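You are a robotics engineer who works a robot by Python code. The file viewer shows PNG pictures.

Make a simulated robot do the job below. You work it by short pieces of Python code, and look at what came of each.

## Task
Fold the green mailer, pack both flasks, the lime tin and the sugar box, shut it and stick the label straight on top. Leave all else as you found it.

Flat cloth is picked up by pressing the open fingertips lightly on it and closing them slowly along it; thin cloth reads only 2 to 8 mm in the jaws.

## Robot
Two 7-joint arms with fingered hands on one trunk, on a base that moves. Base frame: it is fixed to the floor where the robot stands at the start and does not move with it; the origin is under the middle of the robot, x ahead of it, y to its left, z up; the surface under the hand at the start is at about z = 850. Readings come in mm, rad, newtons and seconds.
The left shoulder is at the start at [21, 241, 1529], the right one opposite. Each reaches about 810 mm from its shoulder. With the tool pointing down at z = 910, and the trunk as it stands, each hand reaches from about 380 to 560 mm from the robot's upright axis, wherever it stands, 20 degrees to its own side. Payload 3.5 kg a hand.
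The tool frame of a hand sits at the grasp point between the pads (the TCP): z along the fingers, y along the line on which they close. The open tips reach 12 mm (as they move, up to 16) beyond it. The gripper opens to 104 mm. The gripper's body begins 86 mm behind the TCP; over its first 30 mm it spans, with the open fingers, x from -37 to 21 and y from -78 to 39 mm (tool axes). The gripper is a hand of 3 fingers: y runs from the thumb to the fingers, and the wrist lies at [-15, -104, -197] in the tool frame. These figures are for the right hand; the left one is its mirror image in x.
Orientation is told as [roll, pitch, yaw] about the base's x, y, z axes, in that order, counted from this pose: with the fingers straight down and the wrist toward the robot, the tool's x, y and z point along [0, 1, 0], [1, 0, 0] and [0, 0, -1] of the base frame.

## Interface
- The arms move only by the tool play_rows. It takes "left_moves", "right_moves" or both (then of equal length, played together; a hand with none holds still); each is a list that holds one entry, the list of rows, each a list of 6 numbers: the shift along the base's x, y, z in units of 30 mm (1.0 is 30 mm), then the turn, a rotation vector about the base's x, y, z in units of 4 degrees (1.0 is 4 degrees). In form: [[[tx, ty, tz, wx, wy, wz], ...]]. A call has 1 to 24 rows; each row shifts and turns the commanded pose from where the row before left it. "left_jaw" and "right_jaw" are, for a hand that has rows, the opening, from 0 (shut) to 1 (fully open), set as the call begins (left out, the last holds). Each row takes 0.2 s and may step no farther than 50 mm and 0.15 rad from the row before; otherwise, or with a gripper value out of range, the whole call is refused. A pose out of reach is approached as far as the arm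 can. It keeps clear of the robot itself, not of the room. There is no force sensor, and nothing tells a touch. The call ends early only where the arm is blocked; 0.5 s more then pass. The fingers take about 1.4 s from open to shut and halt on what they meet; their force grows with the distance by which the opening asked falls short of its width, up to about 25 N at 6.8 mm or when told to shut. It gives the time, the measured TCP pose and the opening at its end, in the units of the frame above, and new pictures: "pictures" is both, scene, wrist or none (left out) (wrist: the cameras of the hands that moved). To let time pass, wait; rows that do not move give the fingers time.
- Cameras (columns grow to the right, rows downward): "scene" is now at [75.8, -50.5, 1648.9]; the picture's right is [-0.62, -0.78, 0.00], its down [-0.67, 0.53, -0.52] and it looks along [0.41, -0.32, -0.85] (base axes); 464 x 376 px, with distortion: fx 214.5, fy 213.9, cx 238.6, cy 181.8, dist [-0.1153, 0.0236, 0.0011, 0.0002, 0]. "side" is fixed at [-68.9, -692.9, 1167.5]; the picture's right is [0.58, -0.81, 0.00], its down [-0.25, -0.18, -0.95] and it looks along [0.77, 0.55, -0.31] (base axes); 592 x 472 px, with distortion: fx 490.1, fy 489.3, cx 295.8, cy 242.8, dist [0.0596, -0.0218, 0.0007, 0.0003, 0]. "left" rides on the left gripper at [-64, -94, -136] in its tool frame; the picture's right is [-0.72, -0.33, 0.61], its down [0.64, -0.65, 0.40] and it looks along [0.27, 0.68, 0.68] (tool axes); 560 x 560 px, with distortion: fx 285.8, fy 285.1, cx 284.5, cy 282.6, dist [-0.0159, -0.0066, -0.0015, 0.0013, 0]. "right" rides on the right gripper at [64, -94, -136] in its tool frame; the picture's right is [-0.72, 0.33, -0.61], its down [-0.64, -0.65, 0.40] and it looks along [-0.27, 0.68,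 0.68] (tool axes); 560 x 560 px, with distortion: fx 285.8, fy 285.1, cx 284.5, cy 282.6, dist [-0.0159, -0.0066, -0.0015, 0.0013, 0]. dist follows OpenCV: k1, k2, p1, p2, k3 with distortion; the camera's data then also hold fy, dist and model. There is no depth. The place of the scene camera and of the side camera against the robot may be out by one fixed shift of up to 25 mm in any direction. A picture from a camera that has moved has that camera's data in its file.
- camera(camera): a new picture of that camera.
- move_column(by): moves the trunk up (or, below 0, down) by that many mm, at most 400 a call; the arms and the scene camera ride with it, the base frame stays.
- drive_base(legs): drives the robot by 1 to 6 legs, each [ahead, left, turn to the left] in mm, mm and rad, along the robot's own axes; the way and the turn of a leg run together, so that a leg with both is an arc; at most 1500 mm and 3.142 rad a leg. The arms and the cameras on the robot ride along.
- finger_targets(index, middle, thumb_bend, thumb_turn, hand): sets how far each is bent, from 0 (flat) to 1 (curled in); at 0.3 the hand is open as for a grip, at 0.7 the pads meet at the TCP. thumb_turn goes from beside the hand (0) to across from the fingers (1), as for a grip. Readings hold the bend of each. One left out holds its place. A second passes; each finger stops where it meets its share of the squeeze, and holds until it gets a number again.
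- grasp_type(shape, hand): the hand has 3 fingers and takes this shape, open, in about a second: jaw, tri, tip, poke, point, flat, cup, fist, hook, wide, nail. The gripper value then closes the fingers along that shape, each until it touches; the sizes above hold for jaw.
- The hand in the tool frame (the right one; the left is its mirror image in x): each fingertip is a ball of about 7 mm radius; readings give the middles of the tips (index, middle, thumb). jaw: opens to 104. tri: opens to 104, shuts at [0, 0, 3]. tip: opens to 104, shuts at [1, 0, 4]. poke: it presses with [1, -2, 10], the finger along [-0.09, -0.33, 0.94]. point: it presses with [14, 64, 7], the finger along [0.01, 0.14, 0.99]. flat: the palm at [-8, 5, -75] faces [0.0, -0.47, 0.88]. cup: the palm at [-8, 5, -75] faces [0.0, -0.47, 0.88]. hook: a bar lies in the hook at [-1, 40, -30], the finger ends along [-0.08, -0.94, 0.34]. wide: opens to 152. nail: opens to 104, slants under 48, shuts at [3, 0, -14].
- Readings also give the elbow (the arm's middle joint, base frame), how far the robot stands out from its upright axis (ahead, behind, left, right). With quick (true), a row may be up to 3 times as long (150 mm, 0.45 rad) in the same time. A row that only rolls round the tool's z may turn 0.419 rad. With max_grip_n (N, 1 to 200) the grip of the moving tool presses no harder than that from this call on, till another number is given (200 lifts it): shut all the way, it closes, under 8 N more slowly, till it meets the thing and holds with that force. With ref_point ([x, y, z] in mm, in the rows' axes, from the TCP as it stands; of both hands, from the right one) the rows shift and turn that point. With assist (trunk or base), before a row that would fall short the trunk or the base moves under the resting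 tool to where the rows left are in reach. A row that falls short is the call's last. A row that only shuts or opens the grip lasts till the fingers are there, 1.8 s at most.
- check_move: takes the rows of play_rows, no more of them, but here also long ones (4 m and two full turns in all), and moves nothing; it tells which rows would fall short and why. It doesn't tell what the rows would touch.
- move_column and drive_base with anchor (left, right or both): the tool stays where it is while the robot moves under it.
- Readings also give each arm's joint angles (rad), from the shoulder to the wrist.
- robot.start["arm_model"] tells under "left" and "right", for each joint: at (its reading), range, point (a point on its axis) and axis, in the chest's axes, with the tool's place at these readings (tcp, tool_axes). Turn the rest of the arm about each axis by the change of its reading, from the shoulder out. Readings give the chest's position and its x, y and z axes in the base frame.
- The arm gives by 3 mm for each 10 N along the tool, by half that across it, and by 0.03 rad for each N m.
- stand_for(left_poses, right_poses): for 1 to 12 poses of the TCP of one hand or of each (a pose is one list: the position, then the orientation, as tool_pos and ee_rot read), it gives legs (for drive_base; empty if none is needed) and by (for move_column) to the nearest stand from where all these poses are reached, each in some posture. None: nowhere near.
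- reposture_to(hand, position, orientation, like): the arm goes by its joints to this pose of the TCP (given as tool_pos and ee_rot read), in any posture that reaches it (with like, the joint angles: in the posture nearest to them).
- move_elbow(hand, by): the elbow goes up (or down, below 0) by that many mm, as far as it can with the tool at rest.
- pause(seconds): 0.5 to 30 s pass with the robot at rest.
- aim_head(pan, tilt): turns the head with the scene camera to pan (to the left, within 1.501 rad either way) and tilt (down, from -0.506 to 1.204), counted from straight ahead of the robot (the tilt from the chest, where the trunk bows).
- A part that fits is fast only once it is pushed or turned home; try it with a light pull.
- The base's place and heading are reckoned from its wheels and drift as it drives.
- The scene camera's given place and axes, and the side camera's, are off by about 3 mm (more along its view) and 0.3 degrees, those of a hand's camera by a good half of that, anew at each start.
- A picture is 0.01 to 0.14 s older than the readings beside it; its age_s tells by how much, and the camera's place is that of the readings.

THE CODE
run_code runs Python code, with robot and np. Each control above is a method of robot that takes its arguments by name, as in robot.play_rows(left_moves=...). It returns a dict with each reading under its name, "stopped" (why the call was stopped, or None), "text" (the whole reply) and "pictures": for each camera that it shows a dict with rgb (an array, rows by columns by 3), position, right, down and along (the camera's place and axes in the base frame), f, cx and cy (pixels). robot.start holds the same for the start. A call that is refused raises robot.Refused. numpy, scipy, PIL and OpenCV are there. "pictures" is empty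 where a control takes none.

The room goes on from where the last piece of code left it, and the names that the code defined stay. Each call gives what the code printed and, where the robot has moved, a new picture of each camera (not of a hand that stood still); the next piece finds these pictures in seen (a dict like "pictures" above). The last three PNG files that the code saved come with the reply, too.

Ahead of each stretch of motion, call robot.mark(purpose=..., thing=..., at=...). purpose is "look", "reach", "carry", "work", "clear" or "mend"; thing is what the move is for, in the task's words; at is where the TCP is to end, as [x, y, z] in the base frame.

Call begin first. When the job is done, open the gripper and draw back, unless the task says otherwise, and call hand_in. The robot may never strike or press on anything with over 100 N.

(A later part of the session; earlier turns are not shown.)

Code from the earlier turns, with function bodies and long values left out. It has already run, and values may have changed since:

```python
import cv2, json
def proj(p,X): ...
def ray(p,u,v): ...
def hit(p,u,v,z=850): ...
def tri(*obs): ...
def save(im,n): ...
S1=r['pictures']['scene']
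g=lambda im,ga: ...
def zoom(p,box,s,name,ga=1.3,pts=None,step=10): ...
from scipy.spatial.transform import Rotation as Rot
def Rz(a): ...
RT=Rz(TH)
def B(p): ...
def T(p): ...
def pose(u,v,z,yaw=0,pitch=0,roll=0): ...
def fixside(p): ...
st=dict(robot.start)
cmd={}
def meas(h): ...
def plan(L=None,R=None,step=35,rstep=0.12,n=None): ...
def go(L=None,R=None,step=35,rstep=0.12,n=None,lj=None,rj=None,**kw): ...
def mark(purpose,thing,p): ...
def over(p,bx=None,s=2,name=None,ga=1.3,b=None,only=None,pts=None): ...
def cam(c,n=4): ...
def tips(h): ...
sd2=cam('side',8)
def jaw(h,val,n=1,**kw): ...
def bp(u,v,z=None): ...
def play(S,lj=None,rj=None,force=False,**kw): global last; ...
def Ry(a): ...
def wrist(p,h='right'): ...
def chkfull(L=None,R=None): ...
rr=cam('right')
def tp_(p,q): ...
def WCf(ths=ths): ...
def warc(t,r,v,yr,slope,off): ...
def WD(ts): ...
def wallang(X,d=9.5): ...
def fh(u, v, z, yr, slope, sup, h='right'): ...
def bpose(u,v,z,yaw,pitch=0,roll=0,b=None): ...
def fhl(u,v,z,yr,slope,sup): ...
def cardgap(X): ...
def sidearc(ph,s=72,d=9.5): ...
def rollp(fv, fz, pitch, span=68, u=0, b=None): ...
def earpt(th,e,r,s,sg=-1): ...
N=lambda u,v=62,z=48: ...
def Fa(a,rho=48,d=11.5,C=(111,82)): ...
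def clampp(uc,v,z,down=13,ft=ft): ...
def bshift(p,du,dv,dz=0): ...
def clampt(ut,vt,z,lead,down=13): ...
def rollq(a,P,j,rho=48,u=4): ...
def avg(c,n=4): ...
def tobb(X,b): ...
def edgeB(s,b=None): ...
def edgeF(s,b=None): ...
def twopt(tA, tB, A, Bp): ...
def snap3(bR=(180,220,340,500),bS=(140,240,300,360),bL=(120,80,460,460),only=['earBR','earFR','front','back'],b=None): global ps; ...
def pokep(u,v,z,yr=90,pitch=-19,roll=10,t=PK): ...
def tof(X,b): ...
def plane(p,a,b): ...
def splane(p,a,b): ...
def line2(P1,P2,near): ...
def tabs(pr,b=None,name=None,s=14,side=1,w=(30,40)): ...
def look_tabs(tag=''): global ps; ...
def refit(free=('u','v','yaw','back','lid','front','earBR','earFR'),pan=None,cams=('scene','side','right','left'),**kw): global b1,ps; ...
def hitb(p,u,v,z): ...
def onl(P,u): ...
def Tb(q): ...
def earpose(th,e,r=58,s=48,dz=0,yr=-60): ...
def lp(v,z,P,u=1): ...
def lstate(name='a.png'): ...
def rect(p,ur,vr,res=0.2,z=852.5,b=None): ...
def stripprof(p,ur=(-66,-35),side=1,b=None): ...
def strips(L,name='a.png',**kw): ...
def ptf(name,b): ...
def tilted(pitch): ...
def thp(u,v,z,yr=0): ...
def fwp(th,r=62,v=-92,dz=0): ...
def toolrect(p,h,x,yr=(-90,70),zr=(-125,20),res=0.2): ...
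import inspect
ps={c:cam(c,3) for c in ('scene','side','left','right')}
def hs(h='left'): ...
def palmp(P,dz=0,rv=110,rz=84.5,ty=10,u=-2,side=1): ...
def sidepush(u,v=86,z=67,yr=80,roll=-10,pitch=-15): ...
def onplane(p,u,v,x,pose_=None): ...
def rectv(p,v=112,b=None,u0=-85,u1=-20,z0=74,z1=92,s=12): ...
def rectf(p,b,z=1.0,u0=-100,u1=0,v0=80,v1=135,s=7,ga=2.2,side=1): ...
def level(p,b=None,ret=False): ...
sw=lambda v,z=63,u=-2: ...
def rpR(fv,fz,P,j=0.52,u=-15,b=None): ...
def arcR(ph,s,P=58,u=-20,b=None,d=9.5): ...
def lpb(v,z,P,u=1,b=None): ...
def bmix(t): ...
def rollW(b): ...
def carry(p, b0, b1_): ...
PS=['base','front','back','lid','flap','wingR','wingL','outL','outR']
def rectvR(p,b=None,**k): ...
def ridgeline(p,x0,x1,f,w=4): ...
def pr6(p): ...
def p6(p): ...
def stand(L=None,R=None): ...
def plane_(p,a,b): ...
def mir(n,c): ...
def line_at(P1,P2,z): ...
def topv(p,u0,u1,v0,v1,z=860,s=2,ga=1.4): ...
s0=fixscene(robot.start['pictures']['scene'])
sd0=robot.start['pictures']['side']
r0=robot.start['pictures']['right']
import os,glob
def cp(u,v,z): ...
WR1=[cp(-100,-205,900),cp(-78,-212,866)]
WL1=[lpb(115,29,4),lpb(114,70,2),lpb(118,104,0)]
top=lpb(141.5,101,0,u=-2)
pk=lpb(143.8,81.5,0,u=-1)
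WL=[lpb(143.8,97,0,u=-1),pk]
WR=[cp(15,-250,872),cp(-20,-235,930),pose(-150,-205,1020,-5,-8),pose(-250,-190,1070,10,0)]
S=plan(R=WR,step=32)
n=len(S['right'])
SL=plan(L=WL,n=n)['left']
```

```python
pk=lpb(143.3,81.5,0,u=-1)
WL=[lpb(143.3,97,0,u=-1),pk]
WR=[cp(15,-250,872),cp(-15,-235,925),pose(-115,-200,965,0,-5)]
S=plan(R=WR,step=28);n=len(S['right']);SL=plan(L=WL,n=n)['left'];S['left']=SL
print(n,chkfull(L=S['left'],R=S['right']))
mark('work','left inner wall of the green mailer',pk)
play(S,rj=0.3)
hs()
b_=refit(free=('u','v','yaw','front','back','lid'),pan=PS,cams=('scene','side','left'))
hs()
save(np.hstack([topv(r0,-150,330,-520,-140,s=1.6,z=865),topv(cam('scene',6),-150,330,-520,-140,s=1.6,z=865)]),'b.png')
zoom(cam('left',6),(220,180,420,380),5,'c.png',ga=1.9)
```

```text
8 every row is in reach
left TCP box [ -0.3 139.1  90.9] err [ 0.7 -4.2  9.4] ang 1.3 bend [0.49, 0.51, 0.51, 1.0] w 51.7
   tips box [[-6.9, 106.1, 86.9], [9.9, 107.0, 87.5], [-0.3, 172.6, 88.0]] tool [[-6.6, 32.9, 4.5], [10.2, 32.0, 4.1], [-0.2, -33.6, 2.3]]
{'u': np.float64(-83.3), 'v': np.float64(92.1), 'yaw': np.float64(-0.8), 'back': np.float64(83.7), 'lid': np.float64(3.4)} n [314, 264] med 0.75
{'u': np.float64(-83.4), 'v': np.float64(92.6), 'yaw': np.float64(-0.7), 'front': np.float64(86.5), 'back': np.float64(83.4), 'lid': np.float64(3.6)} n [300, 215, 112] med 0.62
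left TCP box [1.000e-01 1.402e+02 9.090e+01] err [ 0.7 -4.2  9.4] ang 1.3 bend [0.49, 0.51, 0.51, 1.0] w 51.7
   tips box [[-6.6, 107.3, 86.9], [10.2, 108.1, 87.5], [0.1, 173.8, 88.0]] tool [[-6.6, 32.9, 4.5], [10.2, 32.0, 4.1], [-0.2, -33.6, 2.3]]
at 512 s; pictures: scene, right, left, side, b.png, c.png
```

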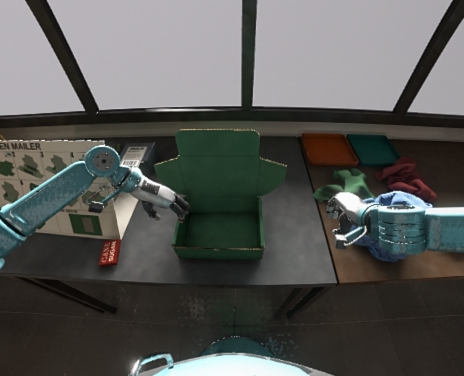

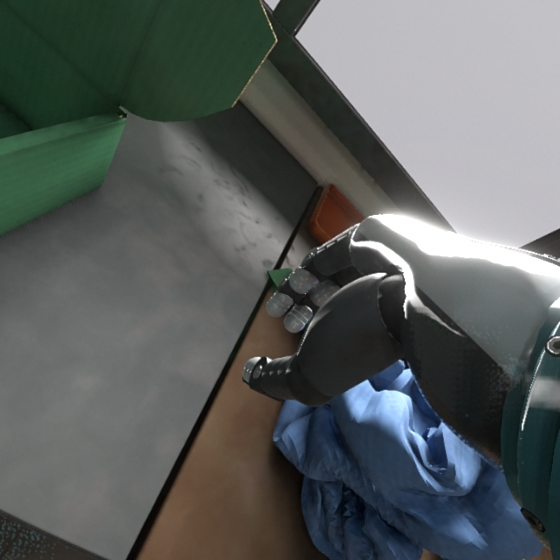

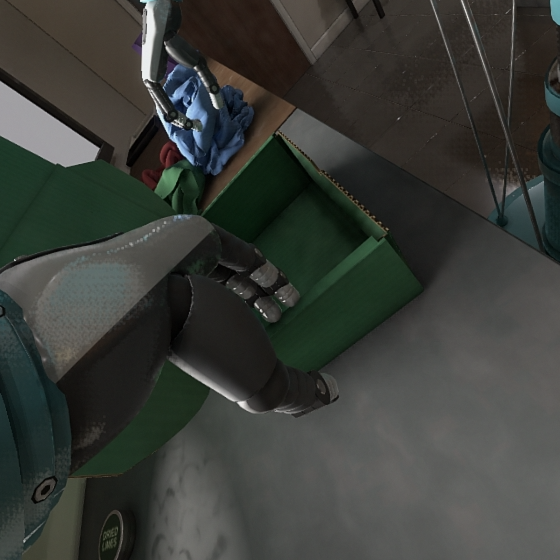

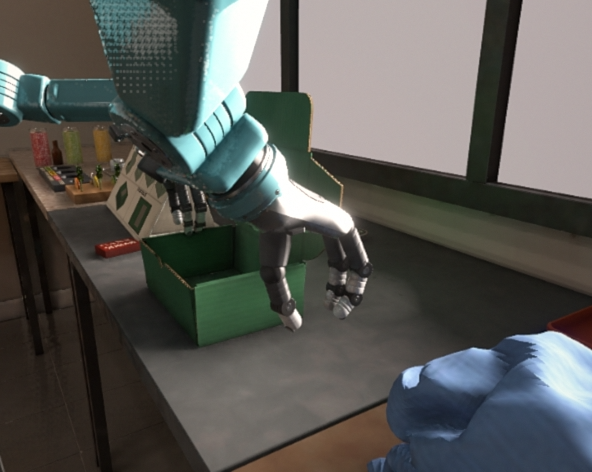

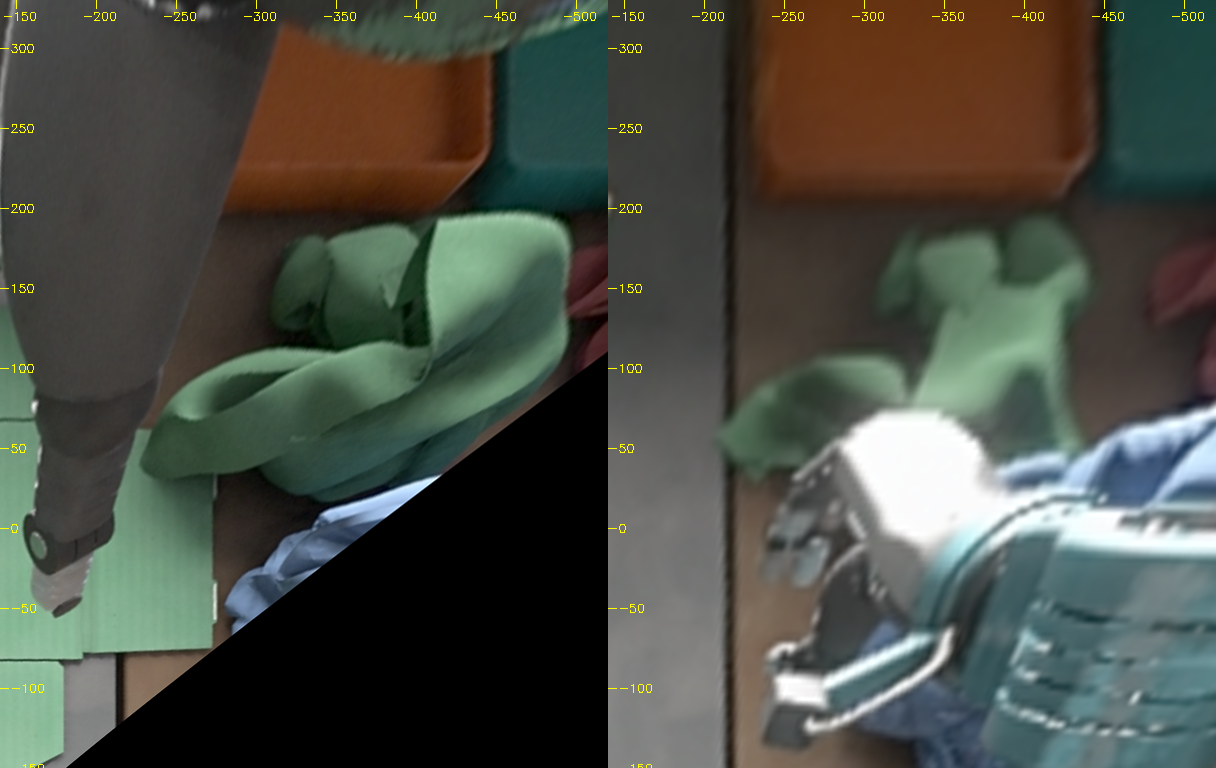

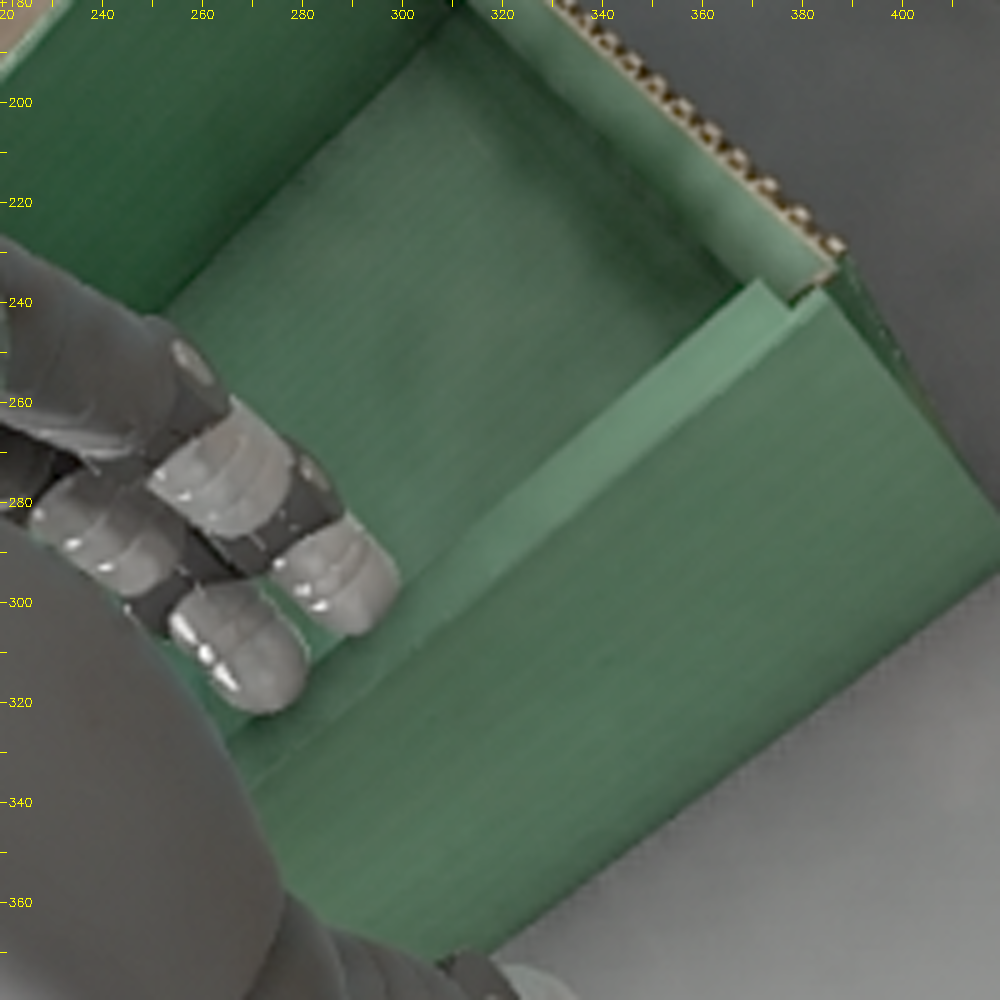

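```python
for k in ['S1','S2','S2c','CL1','ll','lf','p1','p2','p_','pnow','p_before','rr','sd2','SDc']:
    p=globals()[k];q=proj(p,B(np.array([[300,590,865],[180,690,865.]])))
    print(k,T(p['position']).round(),p['rgb'].shape,q.round().tolist())
l_0=robot.start['pictures']['left'];print(T(l_0['position']).round(),proj(l_0,B(np.array([[300,590,865],[180,690,865.]]))).round())
sc=cam('scene',10)
save(topv(sc,-230,-90,340,480,z=865,s=6),'a.png')
zoom(cam('side',8),(170,150,330,260),6,'b.png',ga=1.8)
zoom(s0,(60,145,160,195),10,'c.png',ga=1.6)
```

```text
S1 [-469.  197. 1674.] (376, 464, 3) [[264.0, 184.0], [236.0, 188.0]]
S2 [-342.   16. 1434.] (376, 464, 3) [[100.0, 157.0], [64.0, 178.0]]
S2c [-327.    7. 1436.] (376, 464, 3) [[96.0, 160.0], [59.0, 182.0]]
CL1 [-328.    8. 1435.] (376, 464, 3) [[96.0, 160.0], [59.0, 181.0]]
ll [-385.  177.  953.] (560, 560, 3) [[-10000.0, -10000.0], [-10000.0, -10000.0]]
lf [-299.  308.  983.] (560, 560, 3) [[-10000.0, -10000.0], [-10000.0, -10000.0]]
p1 [-274.  324.  974.] (560, 560, 3) [[-10000.0, -10000.0], [-10000.0, -10000.0]]
p2 [-299.  308.  983.] (560, 560, 3) [[-10000.0, -10000.0], [-10000.0, -10000.0]]
p_ [-276.  322.  972.] (560, 560, 3) [[-10000.0, -10000.0], [-10000.0, -10000.0]]
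pnow [-276.  322.  972.] (560, 560, 3) [[-10000.0, -10000.0], [-10000.0, -10000.0]]
p_before [-270.  311.  993.] (560, 560, 3) [[-10000.0, -10000.0], [-10000.0, -10000.0]]
rr [   2. -246. 1087.] (560, 560, 3) [[87.0, 248.0], [120.0, 290.0]]
sd2 [-350. -543. 1166.] (472, 592, 3) [[274.0, 199.0], [218.0, 197.0]]
SDc [-350. -543. 1166.] (472, 592, 3) [[274.0, 199.0], [218.0, 197.0]]
[-345.   91. 1194.] [[211. 200.]
 [183. 247.]]
at 512 s; pictures: a.png, b.png, c.png
```

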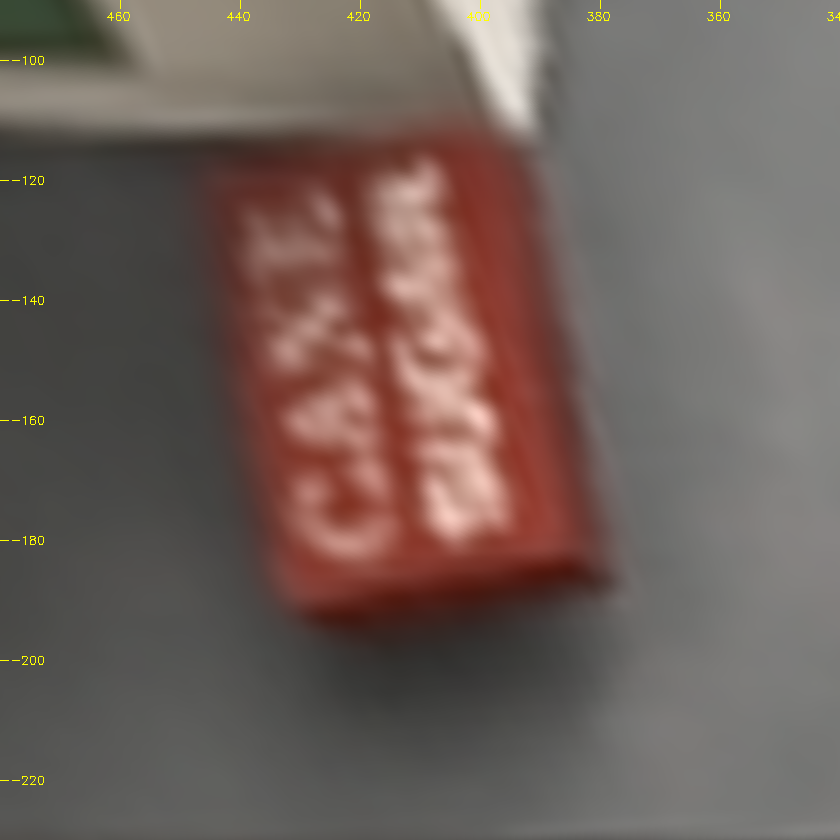

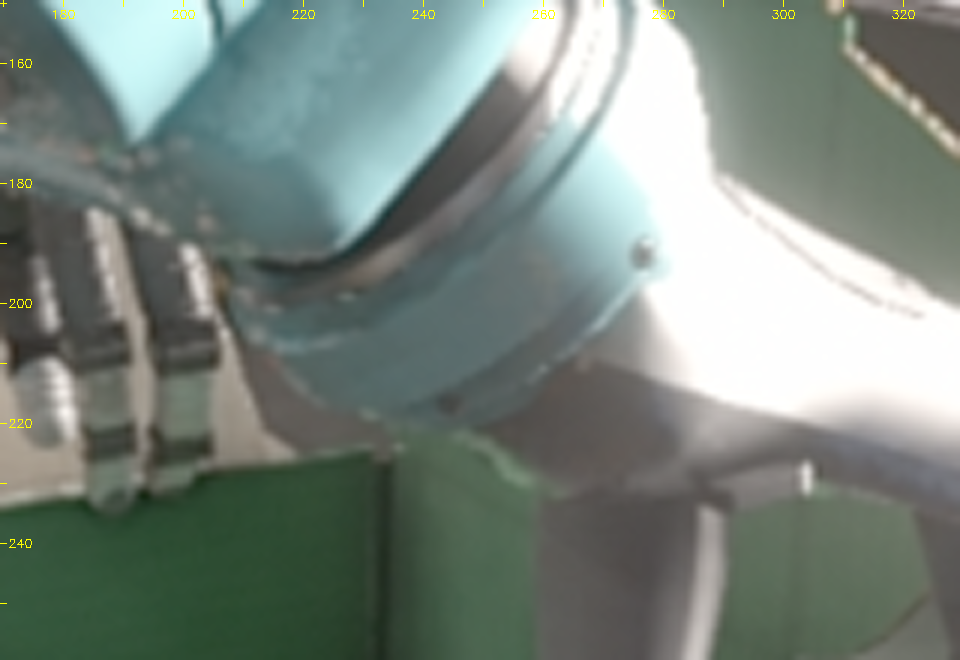

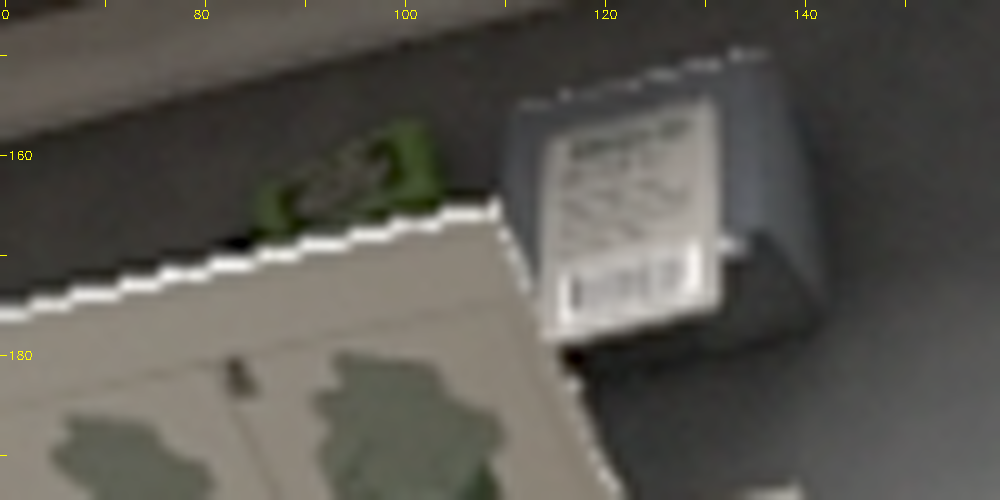

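```python
save(topv(S1,130,400,480,800,z=868,s=3,ga=1.7),'a.png')
zoom(sd2,(190,170,320,230),8,'b.png',ga=2.0)
zoom(rr,(50,215,160,320),8,'c.png',ga=2.0)
```

```text
at 512 s; pictures: a.png, b.png, c.png
```

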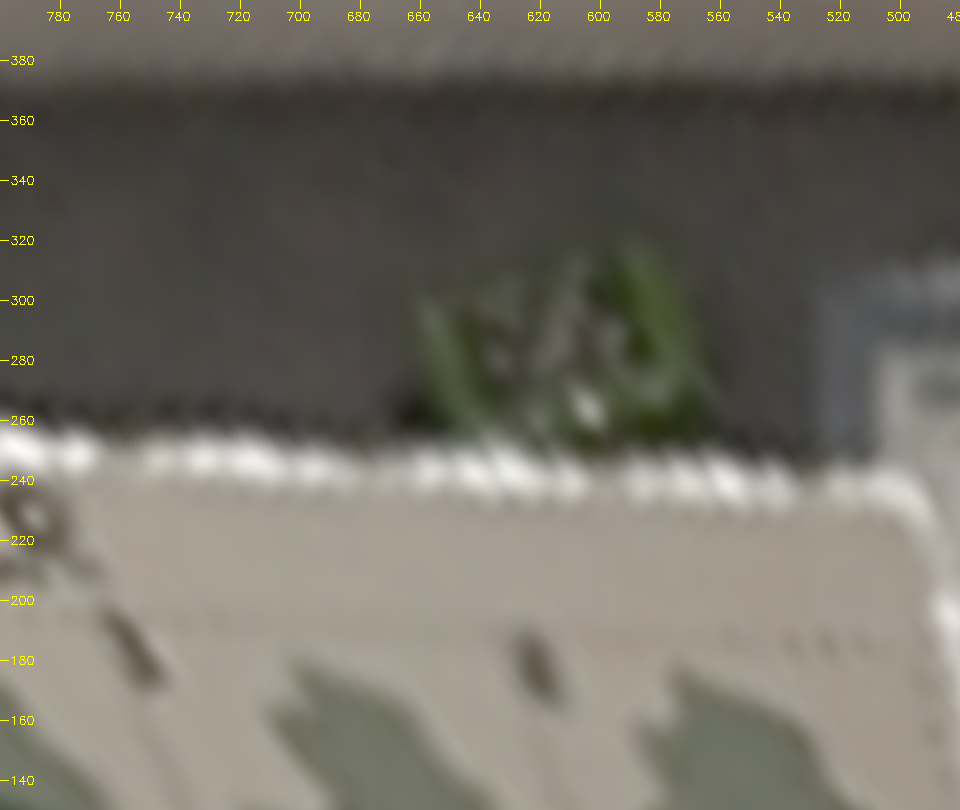

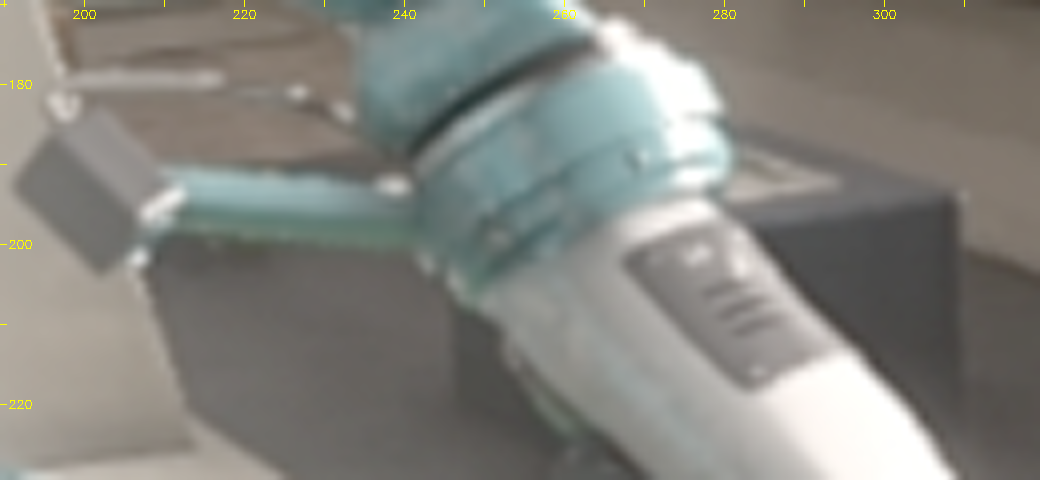

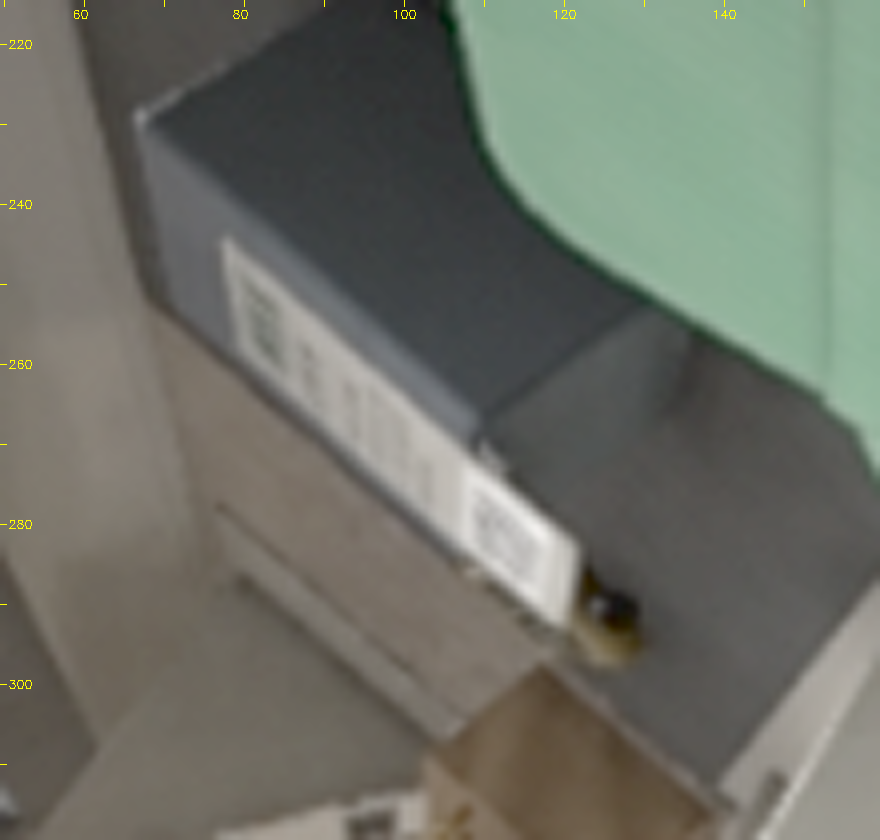

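```python
sc=cam('scene',6)
zoom(sc,(0,260,464,376),2.4,'a.png',ga=2.2,step=20)
save(topv(sc,-700,300,-400,1100,z=0,s=0.7,ga=2.2),'b.png')
save(cv2.resize(g(S1['rgb'],1.6),None,fx=2.2,fy=2.2,interpolation=cv2.INTER_CUBIC),'c.png')
am=robot.start['arm_model'];print(am['left'])
```

```text
{'at': [0.22794, 0.04939, -1.2816, 1.73067, -0.38868, -1.55806, 1.26292], 'range': [[-1.15192, 2.96706], [-0.40143, 2.56563], [-2.56563, 2.56563], [0.03491, 2.51327], [-2.86234, 2.86234], [-2.00713, 2.00713], [-3.00197, 3.00197]], 'point': [[20.0, 173.5, 0.0], [20.0, 240.5, 0.0], [40.4, 245.0, -88.0], [96.4, 227.9, -292.9], [126.3, 140.0, -305.0], [173.4, -40.4, -272.3], [206.6, -40.4, -316.1]], 'axis': [[0.0, -1.0, 0.0], [0.9741, 0.0, 0.226], [-0.2257, -0.0494, 0.9729], [-0.9305, -0.2848, -0.2303], [-0.2489, 0.9529, -0.173], [-0.7592, -0.3029, -0.5761], [-0.6045, 0.0001, 0.7966]], 'slides': [False, False, False, False, False, False, False], 'tcp': [278.5, -55.5, -469.1], 'tool_axes': [[0.0002, 1.0, 0.0001], [1.0, -0.0002, 0.0034], [0.0034, 0.0001, -1.0]]}
at 512 s; pictures: a.png, b.png, c.png
```

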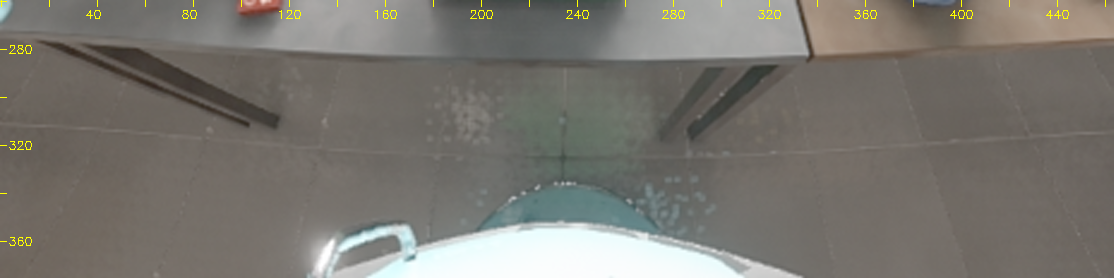

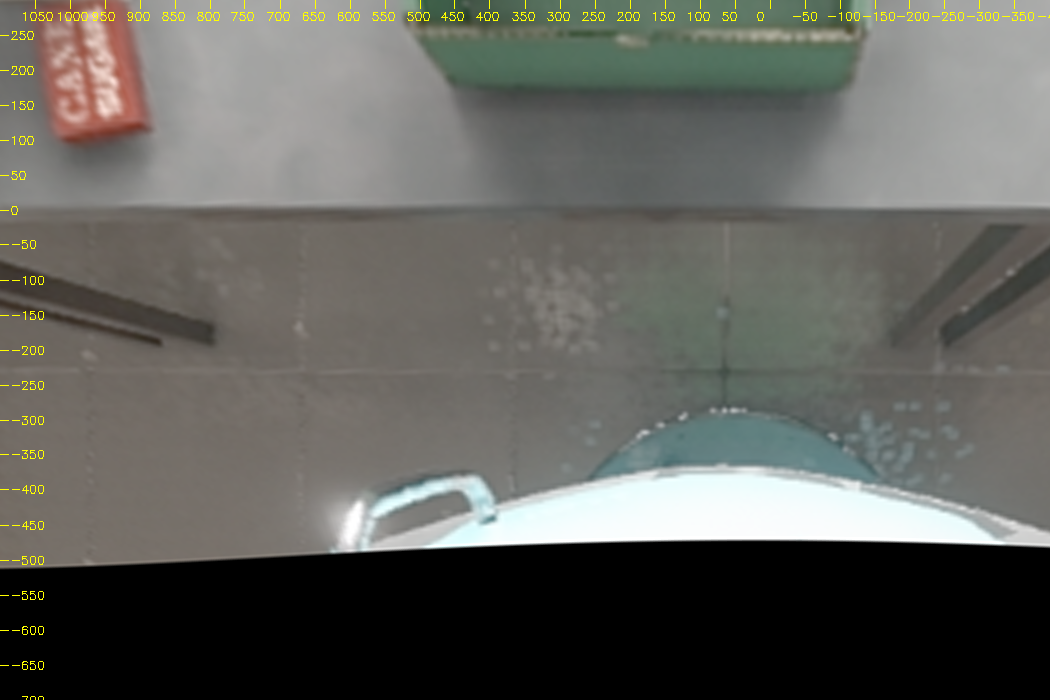

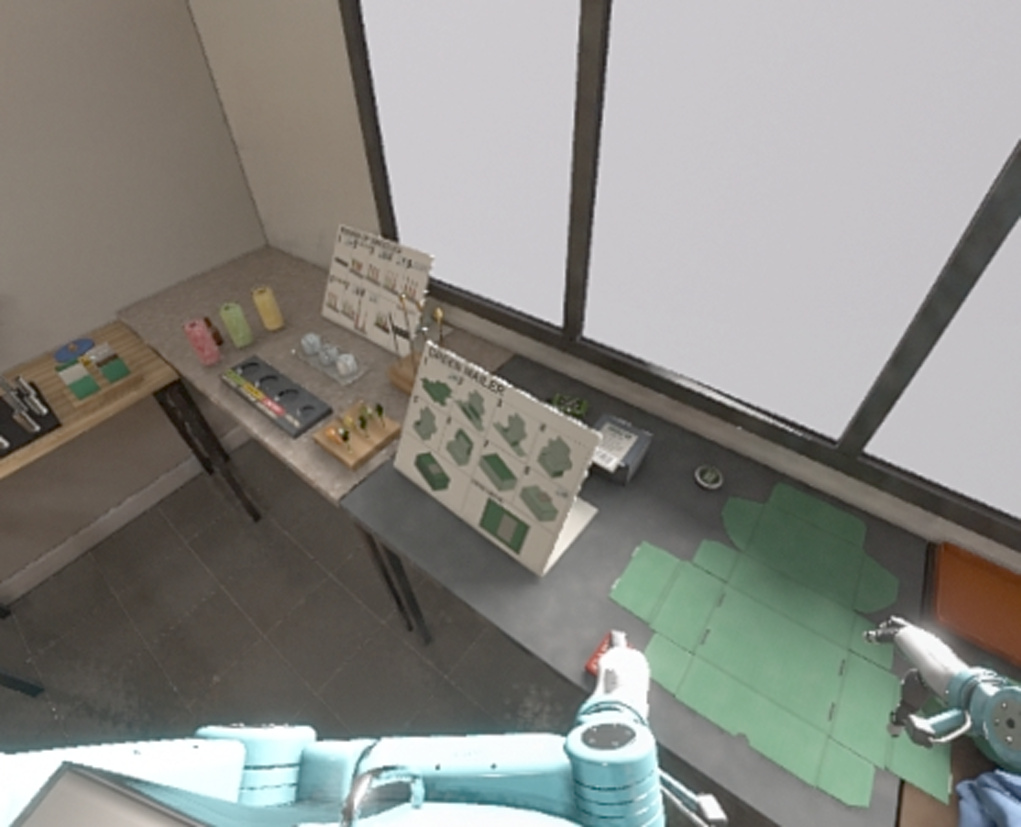

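```python
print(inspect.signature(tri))
def tri2(obs):
    A=np.zeros((3,3));b=np.zeros(3)
    for p,u,v in obs:
        o,d=ray(p,u,v);d=np.array(d)/np.linalg.norm(d);M=np.eye(3)-np.outer(d,d);A+=M;b+=M@o
    X=np.linalg.solve(A,b)
    return T(X).round(1),[np.round(proj(p,X[None])[0]-[u,v],1).tolist() for p,u,v in obs]
ims=[zoom(S1,(255,180,295,220),10,None),zoom(s0,(90,145,130,185),10,None),zoom(sc,(85,120,125,160),10,None)]
ims2=[zoom(sd0,(180,80,220,120),10,None),zoom(S1,(178,138,218,178),10,None),zoom(sd0,(135,90,175,130),10,None)]
save(np.vstack([np.hstack(ims),np.hstack(ims2)]),'a.png')
save(cv2.resize(g(sd0['rgb'],1.6)[60:300,60:360],None,fx=4,fy=4,interpolation=cv2.INTER_CUBIC),'b.png')
```

```text
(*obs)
at 512 s; pictures: a.png, b.png
```

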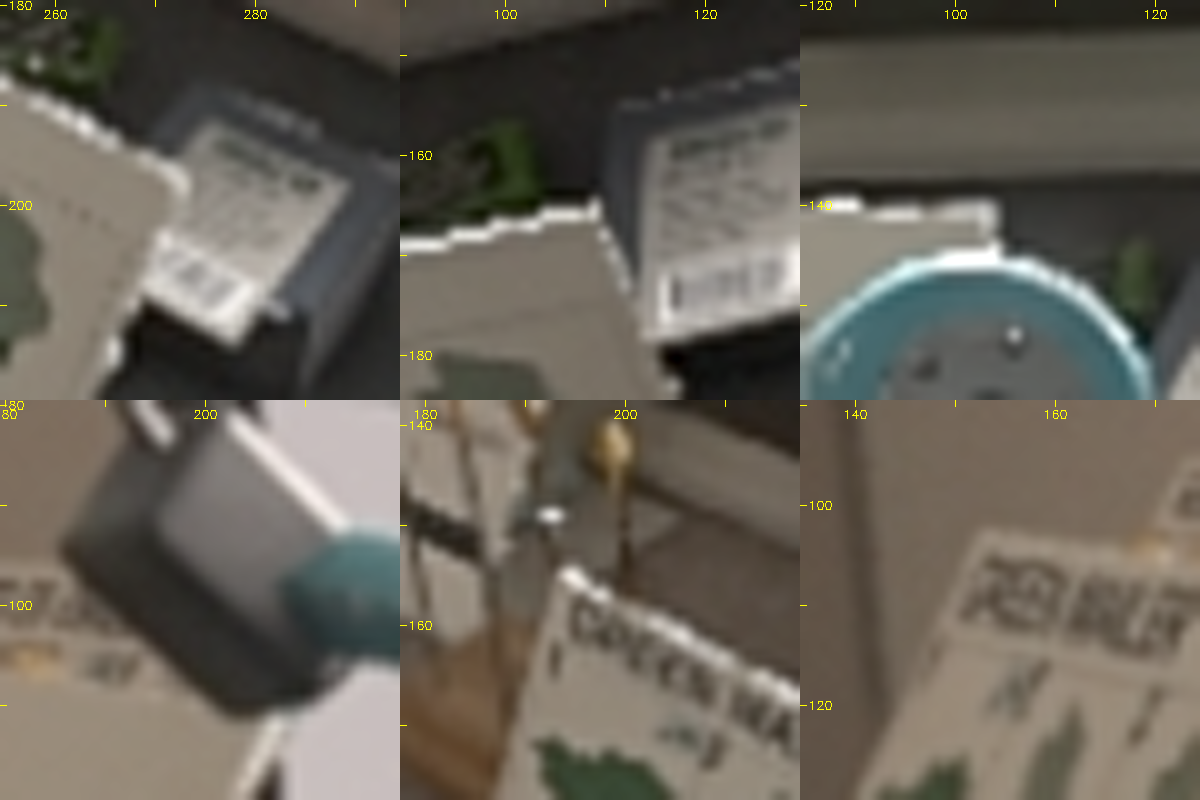

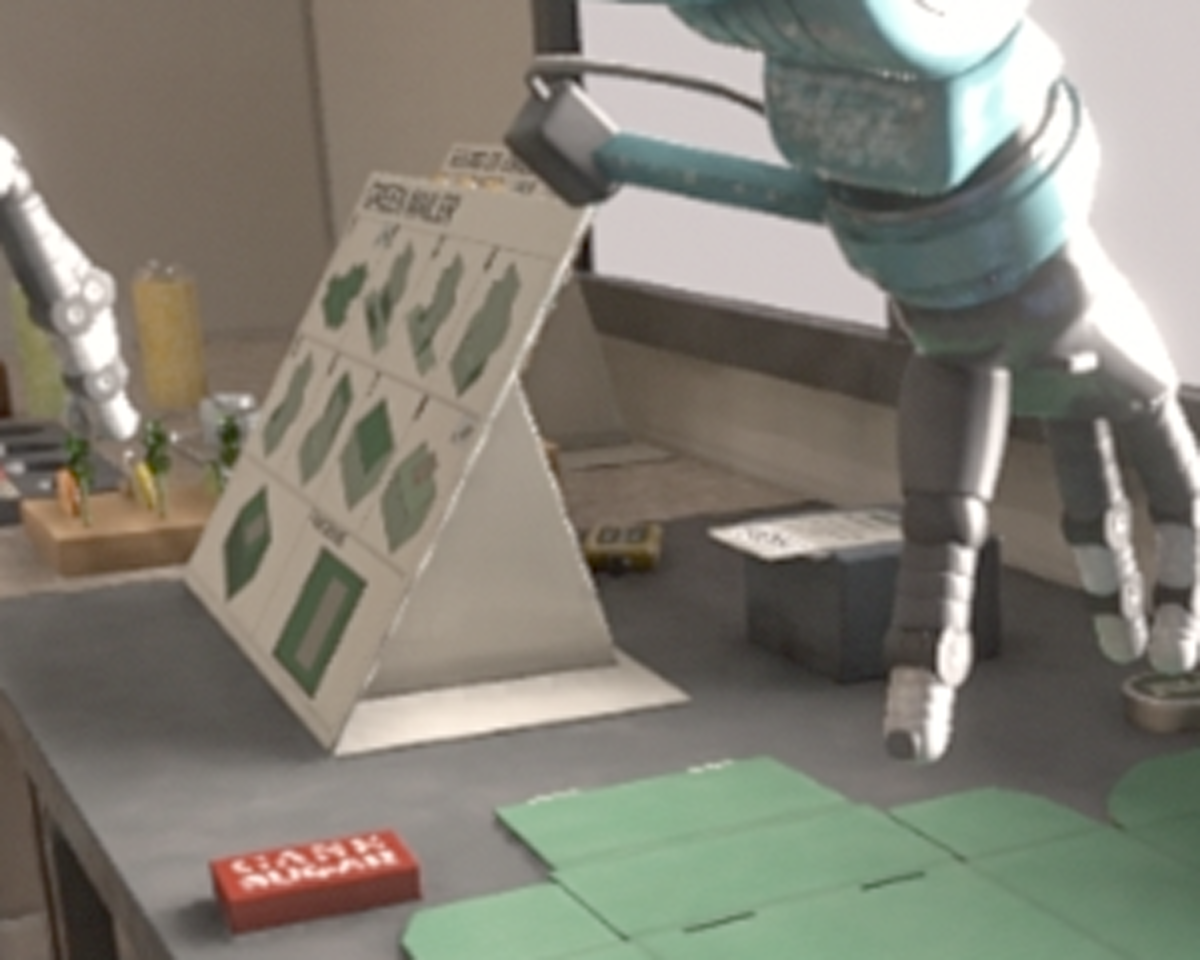

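```python
sdc=fixside(sd0)
print('TR',tri2([(S1,273.5,197),(s0,109.3,164.3),(sc,104,139.3)]))
print('TL',tri2([(S1,193.7,153.8),(sdc,152.5,102.5)]))
for nm,uv,z in[('base R rear',(232.3,234.5),851),('base R front',(143.5,248.5),851),('base L front',(106.5,205),851),('prop rear',(213.5,225.5),852),('amber br',(224.5,202.3),850),('amber bl',(208,203.5),850),('amber tr',(225.5,191.5),870),('disp FR',(269.5,230.3),850),('disp FL',(247,221),850),('disp BR',(309.5,223),850)]:
    print(nm,T(hit(sdc,*uv,z)).round())
zoom(sdc,(195,178,245,213),20,'a.png',ga=2.0,step=5)
zoom(rr,(105,275,145,310),20,'b.png',ga=2.2,step=5)
print('cap',tri2([(sdc,215,201),(rr,126,290)]))
```

```text
TR (array([  50.5,  404. , 1100.4]), [[3.1, -1.6], [-1.3, 1.5], [-1.0, 2.5]])
TL (array([  60.2,  832.9, 1107.7]), [[1.1, -1.2], [-2.3, 1.5]])
base R rear [ 82. 392. 851.]
base R front [-108.  400.  851.]
base L front [-86. 814. 851.]
prop rear [ 74. 477. 852.]
amber br [196. 682. 850.]
amber bl [151. 693. 850.]
amber tr [219. 725. 870.]
disp FR [168. 380. 850.]
disp FL [160. 477. 850.]
disp BR [278. 383. 850.]
cap (array([169.7, 686.8, 855.3]), [[0.0, 0.3], [-0.2, 0.2]])
at 512 s; pictures: a.png, b.png
```

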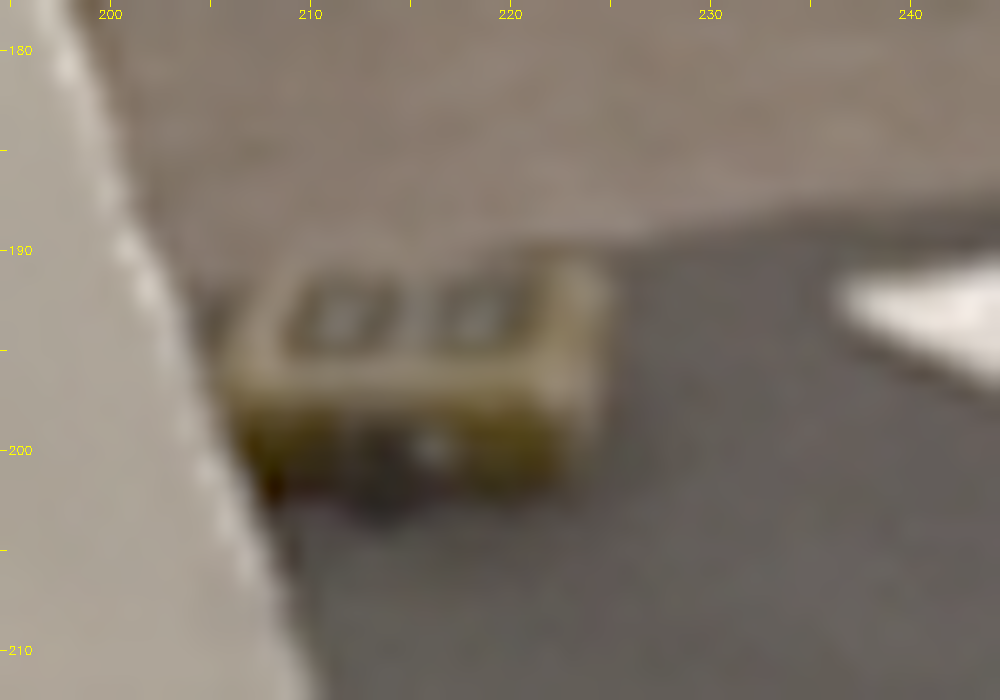

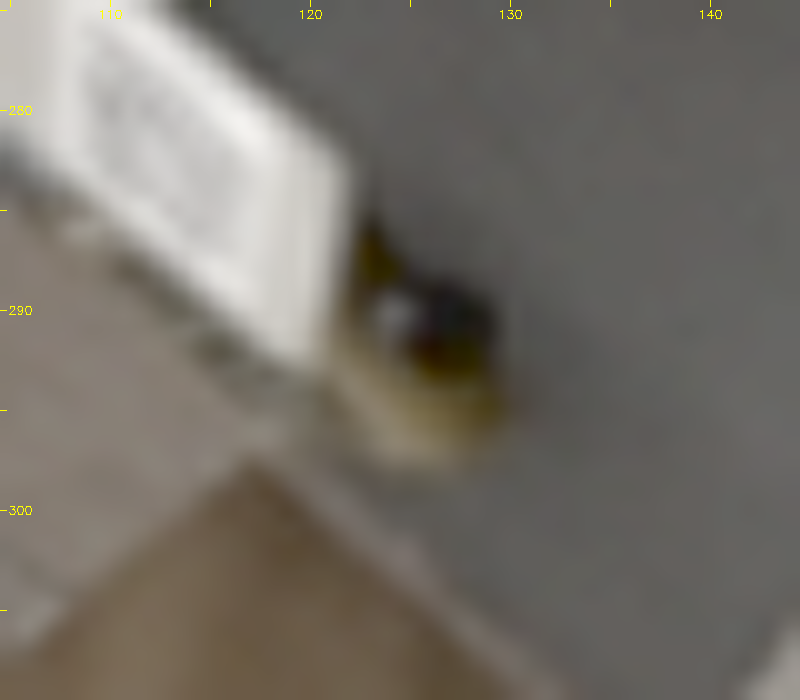

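```python
from scipy.optimize import least_squares
AM=robot.start['arm_model']
def fk(h,q):
    m=AM[h];Rm=np.eye(3);t=np.zeros(3);P=[]
    for i in range(7):
        p0=np.array(m['point'][i]);P.append(Rm@p0+t)
        Ri=Rot.from_rotvec(np.array(m['axis'][i])*(q[i]-m['at'][i])).as_matrix()
        t=Rm@(p0-Ri@p0)+t;Rm=Rm@Ri
    return np.array(P),Rm@np.array(m['tcp'])+t,Rm@np.array(m['tool_axes']).T
def chest_now(): return T(st['chest position']),RT.T@np.array(st['chest axes']).T
def chest_at(u,v,hd,z):
    bow=np.interp(z,[1300,1529],[3.7,0.2]);Rc=Rz(np.radians(hd))@Ry(bow)
    return np.array([u,v,z])+Rz(np.radians(hd))@[np.interp(z,[1300,1529],[24,1]),0,0],Rc
def armT(h,q,ch):
    P,x,Rt=fk(h,q);return P@ch[1].T+ch[0],ch[1]@x+ch[0],ch[1]@Rt
P_,x_,R_=armT('left',st['left_joint angles'],chest_now());print(x_.round(1),T(st['left_tool_pos']).round(1),P_[3].round(),T(st['left_elbow']).round(),np.abs(R_-RT.T@meas('left')[1]).max())
CA=np.array([[-108,400,851],[-86,814,851],[60,833,1107],[50,404,1100.]])
gs,gt=np.meshgrid(np.linspace(0,1,44),np.linspace(0,1,31));gs=gs.ravel()[:,None];gt=gt.ravel()[:,None]
CARD=(CA[0]*(1-gs)+CA[1]*gs)*(1-gt)+(CA[3]*(1-gs)+CA[2]*gs)*gt
def segd(a,b,Q):
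    d=b-a;t=np.clip((Q-a)@d/max(d@d,1e-9),0,1);return np.linalg.norm(Q-(a+t[:,None]*d),axis=1).min()
def caps(h,q,ch):
    P,x,Rt=armT(h,q,ch);sx=-1 if h=='left' else 1
    tl=lambda *p: x+Rt@(np.array(p)*[sx,1,1])
    return [('upper',P[1],P[3],60),('elbow',P[3],P[4],62),('fore',P[4],P[5],42),('wrist',P[5],P[5],52),('mount',P[5],tl(-8,-45,-120),44),('palm',tl(-8,-45,-120),tl(-3,22,-80),28),('cam',tl(64,-94,-136),tl(74,-104,-150),26)]
def clear(h,q,ch,Q=None):
    Q=CARD if Q is None else Q
    return min((round(segd(a,b,Q)-r),n) for n,a,b,r in caps(h,q,ch))
def ik(h,p,ch,q0,elb=None,w=0.02):
    X=ch[1].T@(T(p[0])-ch[0]);Rd=ch[1].T@RT.T@p[1];lo,hi=np.array(AM[h]['range']).T
    def f(q):
        P,x,Rt=fk(h,q);e=[*(x-X),*(200*Rot.from_matrix(Rt@Rd.T).as_rotvec())]
        return np.array(e+(list(w*(P[3]-ch[1].T@(np.array(elb)-ch[0]))) if elb is not None else list(0.5*(q-q0))))
    s=least_squares(f,np.clip(q0,lo+0.06,hi-0.06),bounds=(lo+0.05,hi-0.05),max_nfev=60)
    return s.x,np.linalg.norm(s.fun[:6])
import time;t0=time.time()
qL=np.array(st['left_joint angles'])
def best(h,p,ch,seeds):
    out=[]
    for s in seeds:
        sh=ch[0]+ch[1]@[20,241 if h=='left' else -241,0];wr=wrist(p,h);mid=(sh+wr)/2
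        q,e=ik(h,p,ch,np.array(s),elb=mid+[0,0,150])
        if e<4: out.append((clear(h,q,ch),q.round(2).tolist()))
    return sorted(out,reverse=True)[:1]
seedsL=[qL,[1.0,1.2,-1.5,1.0,0,-1.2,0],[1.0,1.2,-1.5,1.0,1.5,-1.2,-1.5],[1,1.2,-1.5,1,-1.5,1.2,1.5],[1,1.2,-1.5,1,1.5,1.2,1.5],[1,1.2,-1.5,1,-1.5,-1.2,2.5]]
for st_ in[(-385,500,-55,1350),(-410,480,-40,1320)]:
    ch=chest_at(*st_);print(st_)
    for nm,p in[('amb-160',pose(190,730,863,-160)),('amb-180',pose(190,730,863,-180)),('amb-205',pose(190,730,863,-205)),('amb-70',pose(190,730,863,-70)),('gr15',pose(285,618,863,15)),('tin',pose(288,230,863,-45)),('box',pose(-83,60,866,-90))]:
        print('  ',nm,best('left',p,ch,seedsL))
print(time.time()-t0)
```

```text
[-80.6 234.2 942.1] [-81.5 232.8 942.4] [-310.  480. 1148.] [-310.  481. 1148.] 0.003735003384174429
(-385, 500, -55, 1350)
   amb-160 [((99, 'elbow'), [1.03, 1.24, -2.52, 0.74, -0.04, 1.29, 0.05])]
   amb-180 [((107, 'elbow'), [1.14, 1.23, -2.52, 0.83, -0.35, 1.25, -0.05])]
   amb-205 [((114, 'elbow'), [1.28, 1.26, -2.52, 1.03, -0.77, 1.16, -0.12])]
   amb-70 [((43, 'cam'), [-1.1, 1.57, -0.4, 1.3, 1.0, 0.74, 0.4])]
   gr15 [((75, 'fore'), [1.44, 1.35, -2.52, 1.57, 0.4, -0.75, 2.45])]
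   tin [((74, 'elbow'), [1.34, 0.48, -2.52, 0.67, 1.81, -0.13, 0.69])]
   box [((120, 'elbow'), [1.43, -0.06, -2.52, 1.01, 0.77, -0.23, 1.5])]
(-410, 480, -40, 1320)
   amb-160 []
   amb-180 [((21, 'elbow'), [1.13, 0.82, -2.52, 0.27, -0.35, 1.61, -0.09])]
   amb-205 [((60, 'elbow'), [1.35, 0.89, -2.52, 0.69, 2.38, -1.41, 2.94])]
   amb-70 [((26, 'fore'), [1.47, 1.45, -2.52, 1.22, 0.24, 0.59, 0.99])]
   gr15 [((58, 'fore'), [1.58, 1.04, -2.52, 1.4, 0.67, -0.69, 2.15])]
   tin []
   box [((111, 'elbow'), [1.42, -0.29, -2.52, 0.77, 1.98, -0.2, 0.21])]
24.328181505203247
at 512 s; pictures: none, as the robot has not moved
```

```python
go(L=bshift(cmd['left'],0,0,-4),n=2)
hs()
pre=pose(-160,413,905,-80)
mark('reach','sugar box',pose(-160,413,864,-80))
W=[lpb(141,108,0,u=-3),pose(-120,330,945,-85),pre]
go(L=W,step=28,lj=0.66,max_grip_n=10)
pl=cam('left',5)
save(np.hstack([topv(pl,-220,-90,350,480,z=865,s=4),topv(cam('scene',6),-220,-90,350,480,z=865,s=4)]),'a.png')
print(tips('left').round(1),((meas('left')[0]-cmd['left'][0])@RT).round(1))
```

```text
left TCP box [ -0.6 144.8  77.3] err [-0.   0.4 -0.2] ang 0.4 bend [0.5, 0.5, 0.51, 1.0] w 52.5
   tips box [[-6.6, 111.6, 72.6], [10.7, 112.3, 72.8], [-0.7, 178.4, 75.2]] tool [[-6.0, 33.2, 4.5], [11.3, 32.5, 4.3], [-0.2, -33.6, 2.3]]
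[[-159.1  371.6  900.9]
 [-143.1  373.9  901.1]
 [-168.2  454.2  901.9]] [-0.7 -0.   0.1]
at 515 s; pictures: scene, left, side, a.png
```

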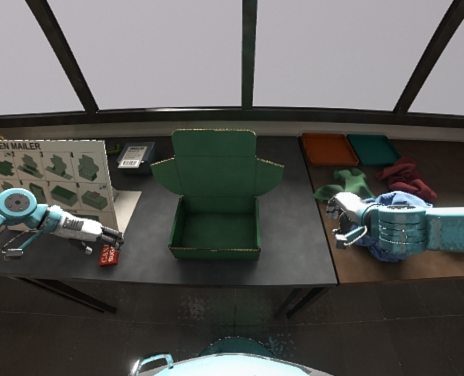

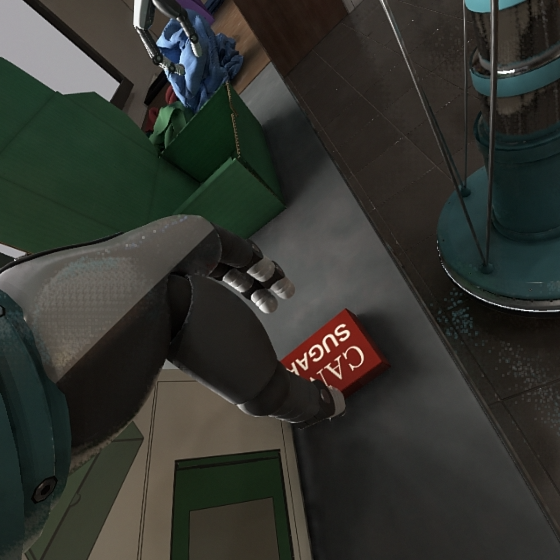

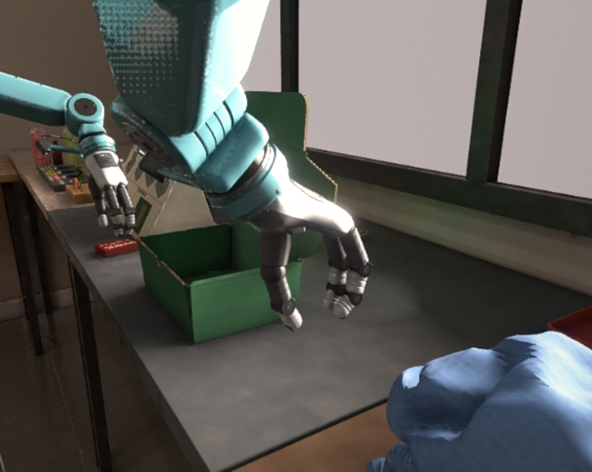

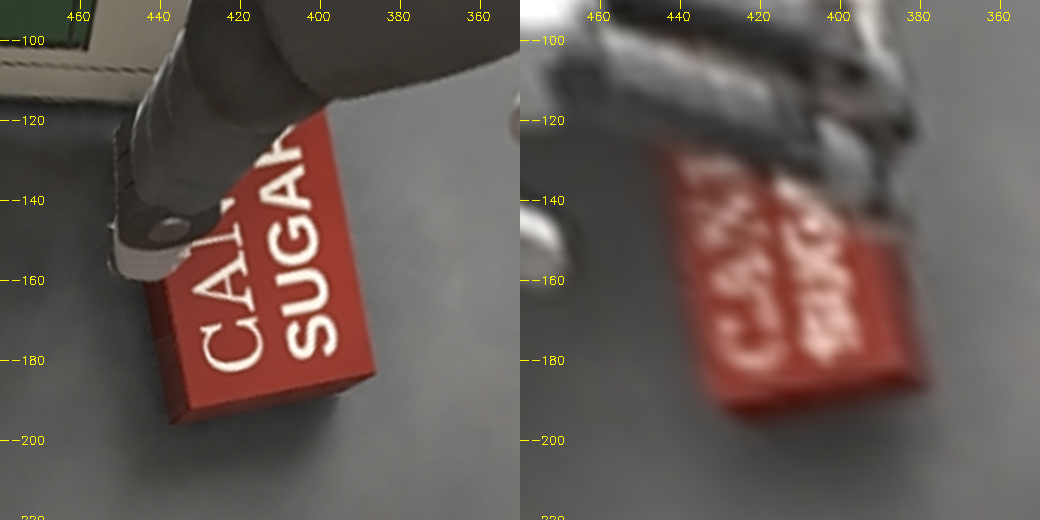

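```python
b_=refit(free=('u','v','yaw','front','back','lid'),pan=PS,cams=('scene','side','left','right'),v=102)
zoom(cam('scene',8),(150,170,290,275),7,'a.png',ga=2.0)
gp=pose(-161,414.3,863.5,-79.4)
go(L=gp,n=3)
jaw('left',0,2,max_grip_n=10);jaw('left',0)
print(st['left_width'],tips('left').round(1))
```

```text
{'u': np.float64(-84.4), 'v': np.float64(101.3), 'yaw': np.float64(-1.1), 'back': np.float64(84.4), 'lid': np.float64(2.4)} n [328, 261] med 0.7
{'u': np.float64(-84.6), 'v': np.float64(102.0), 'yaw': np.float64(-1.0), 'front': np.float64(89.1), 'back': np.float64(83.4), 'lid': np.float64(3.8)} n [283, 240, 173, 19] med 0.5
41.2 [[-162.9  386.8  858. ]
 [-146.2  389.5  858.4]
 [-166.7  444.6  859.2]]
at 518 s; pictures: scene, left, side, a.png
```

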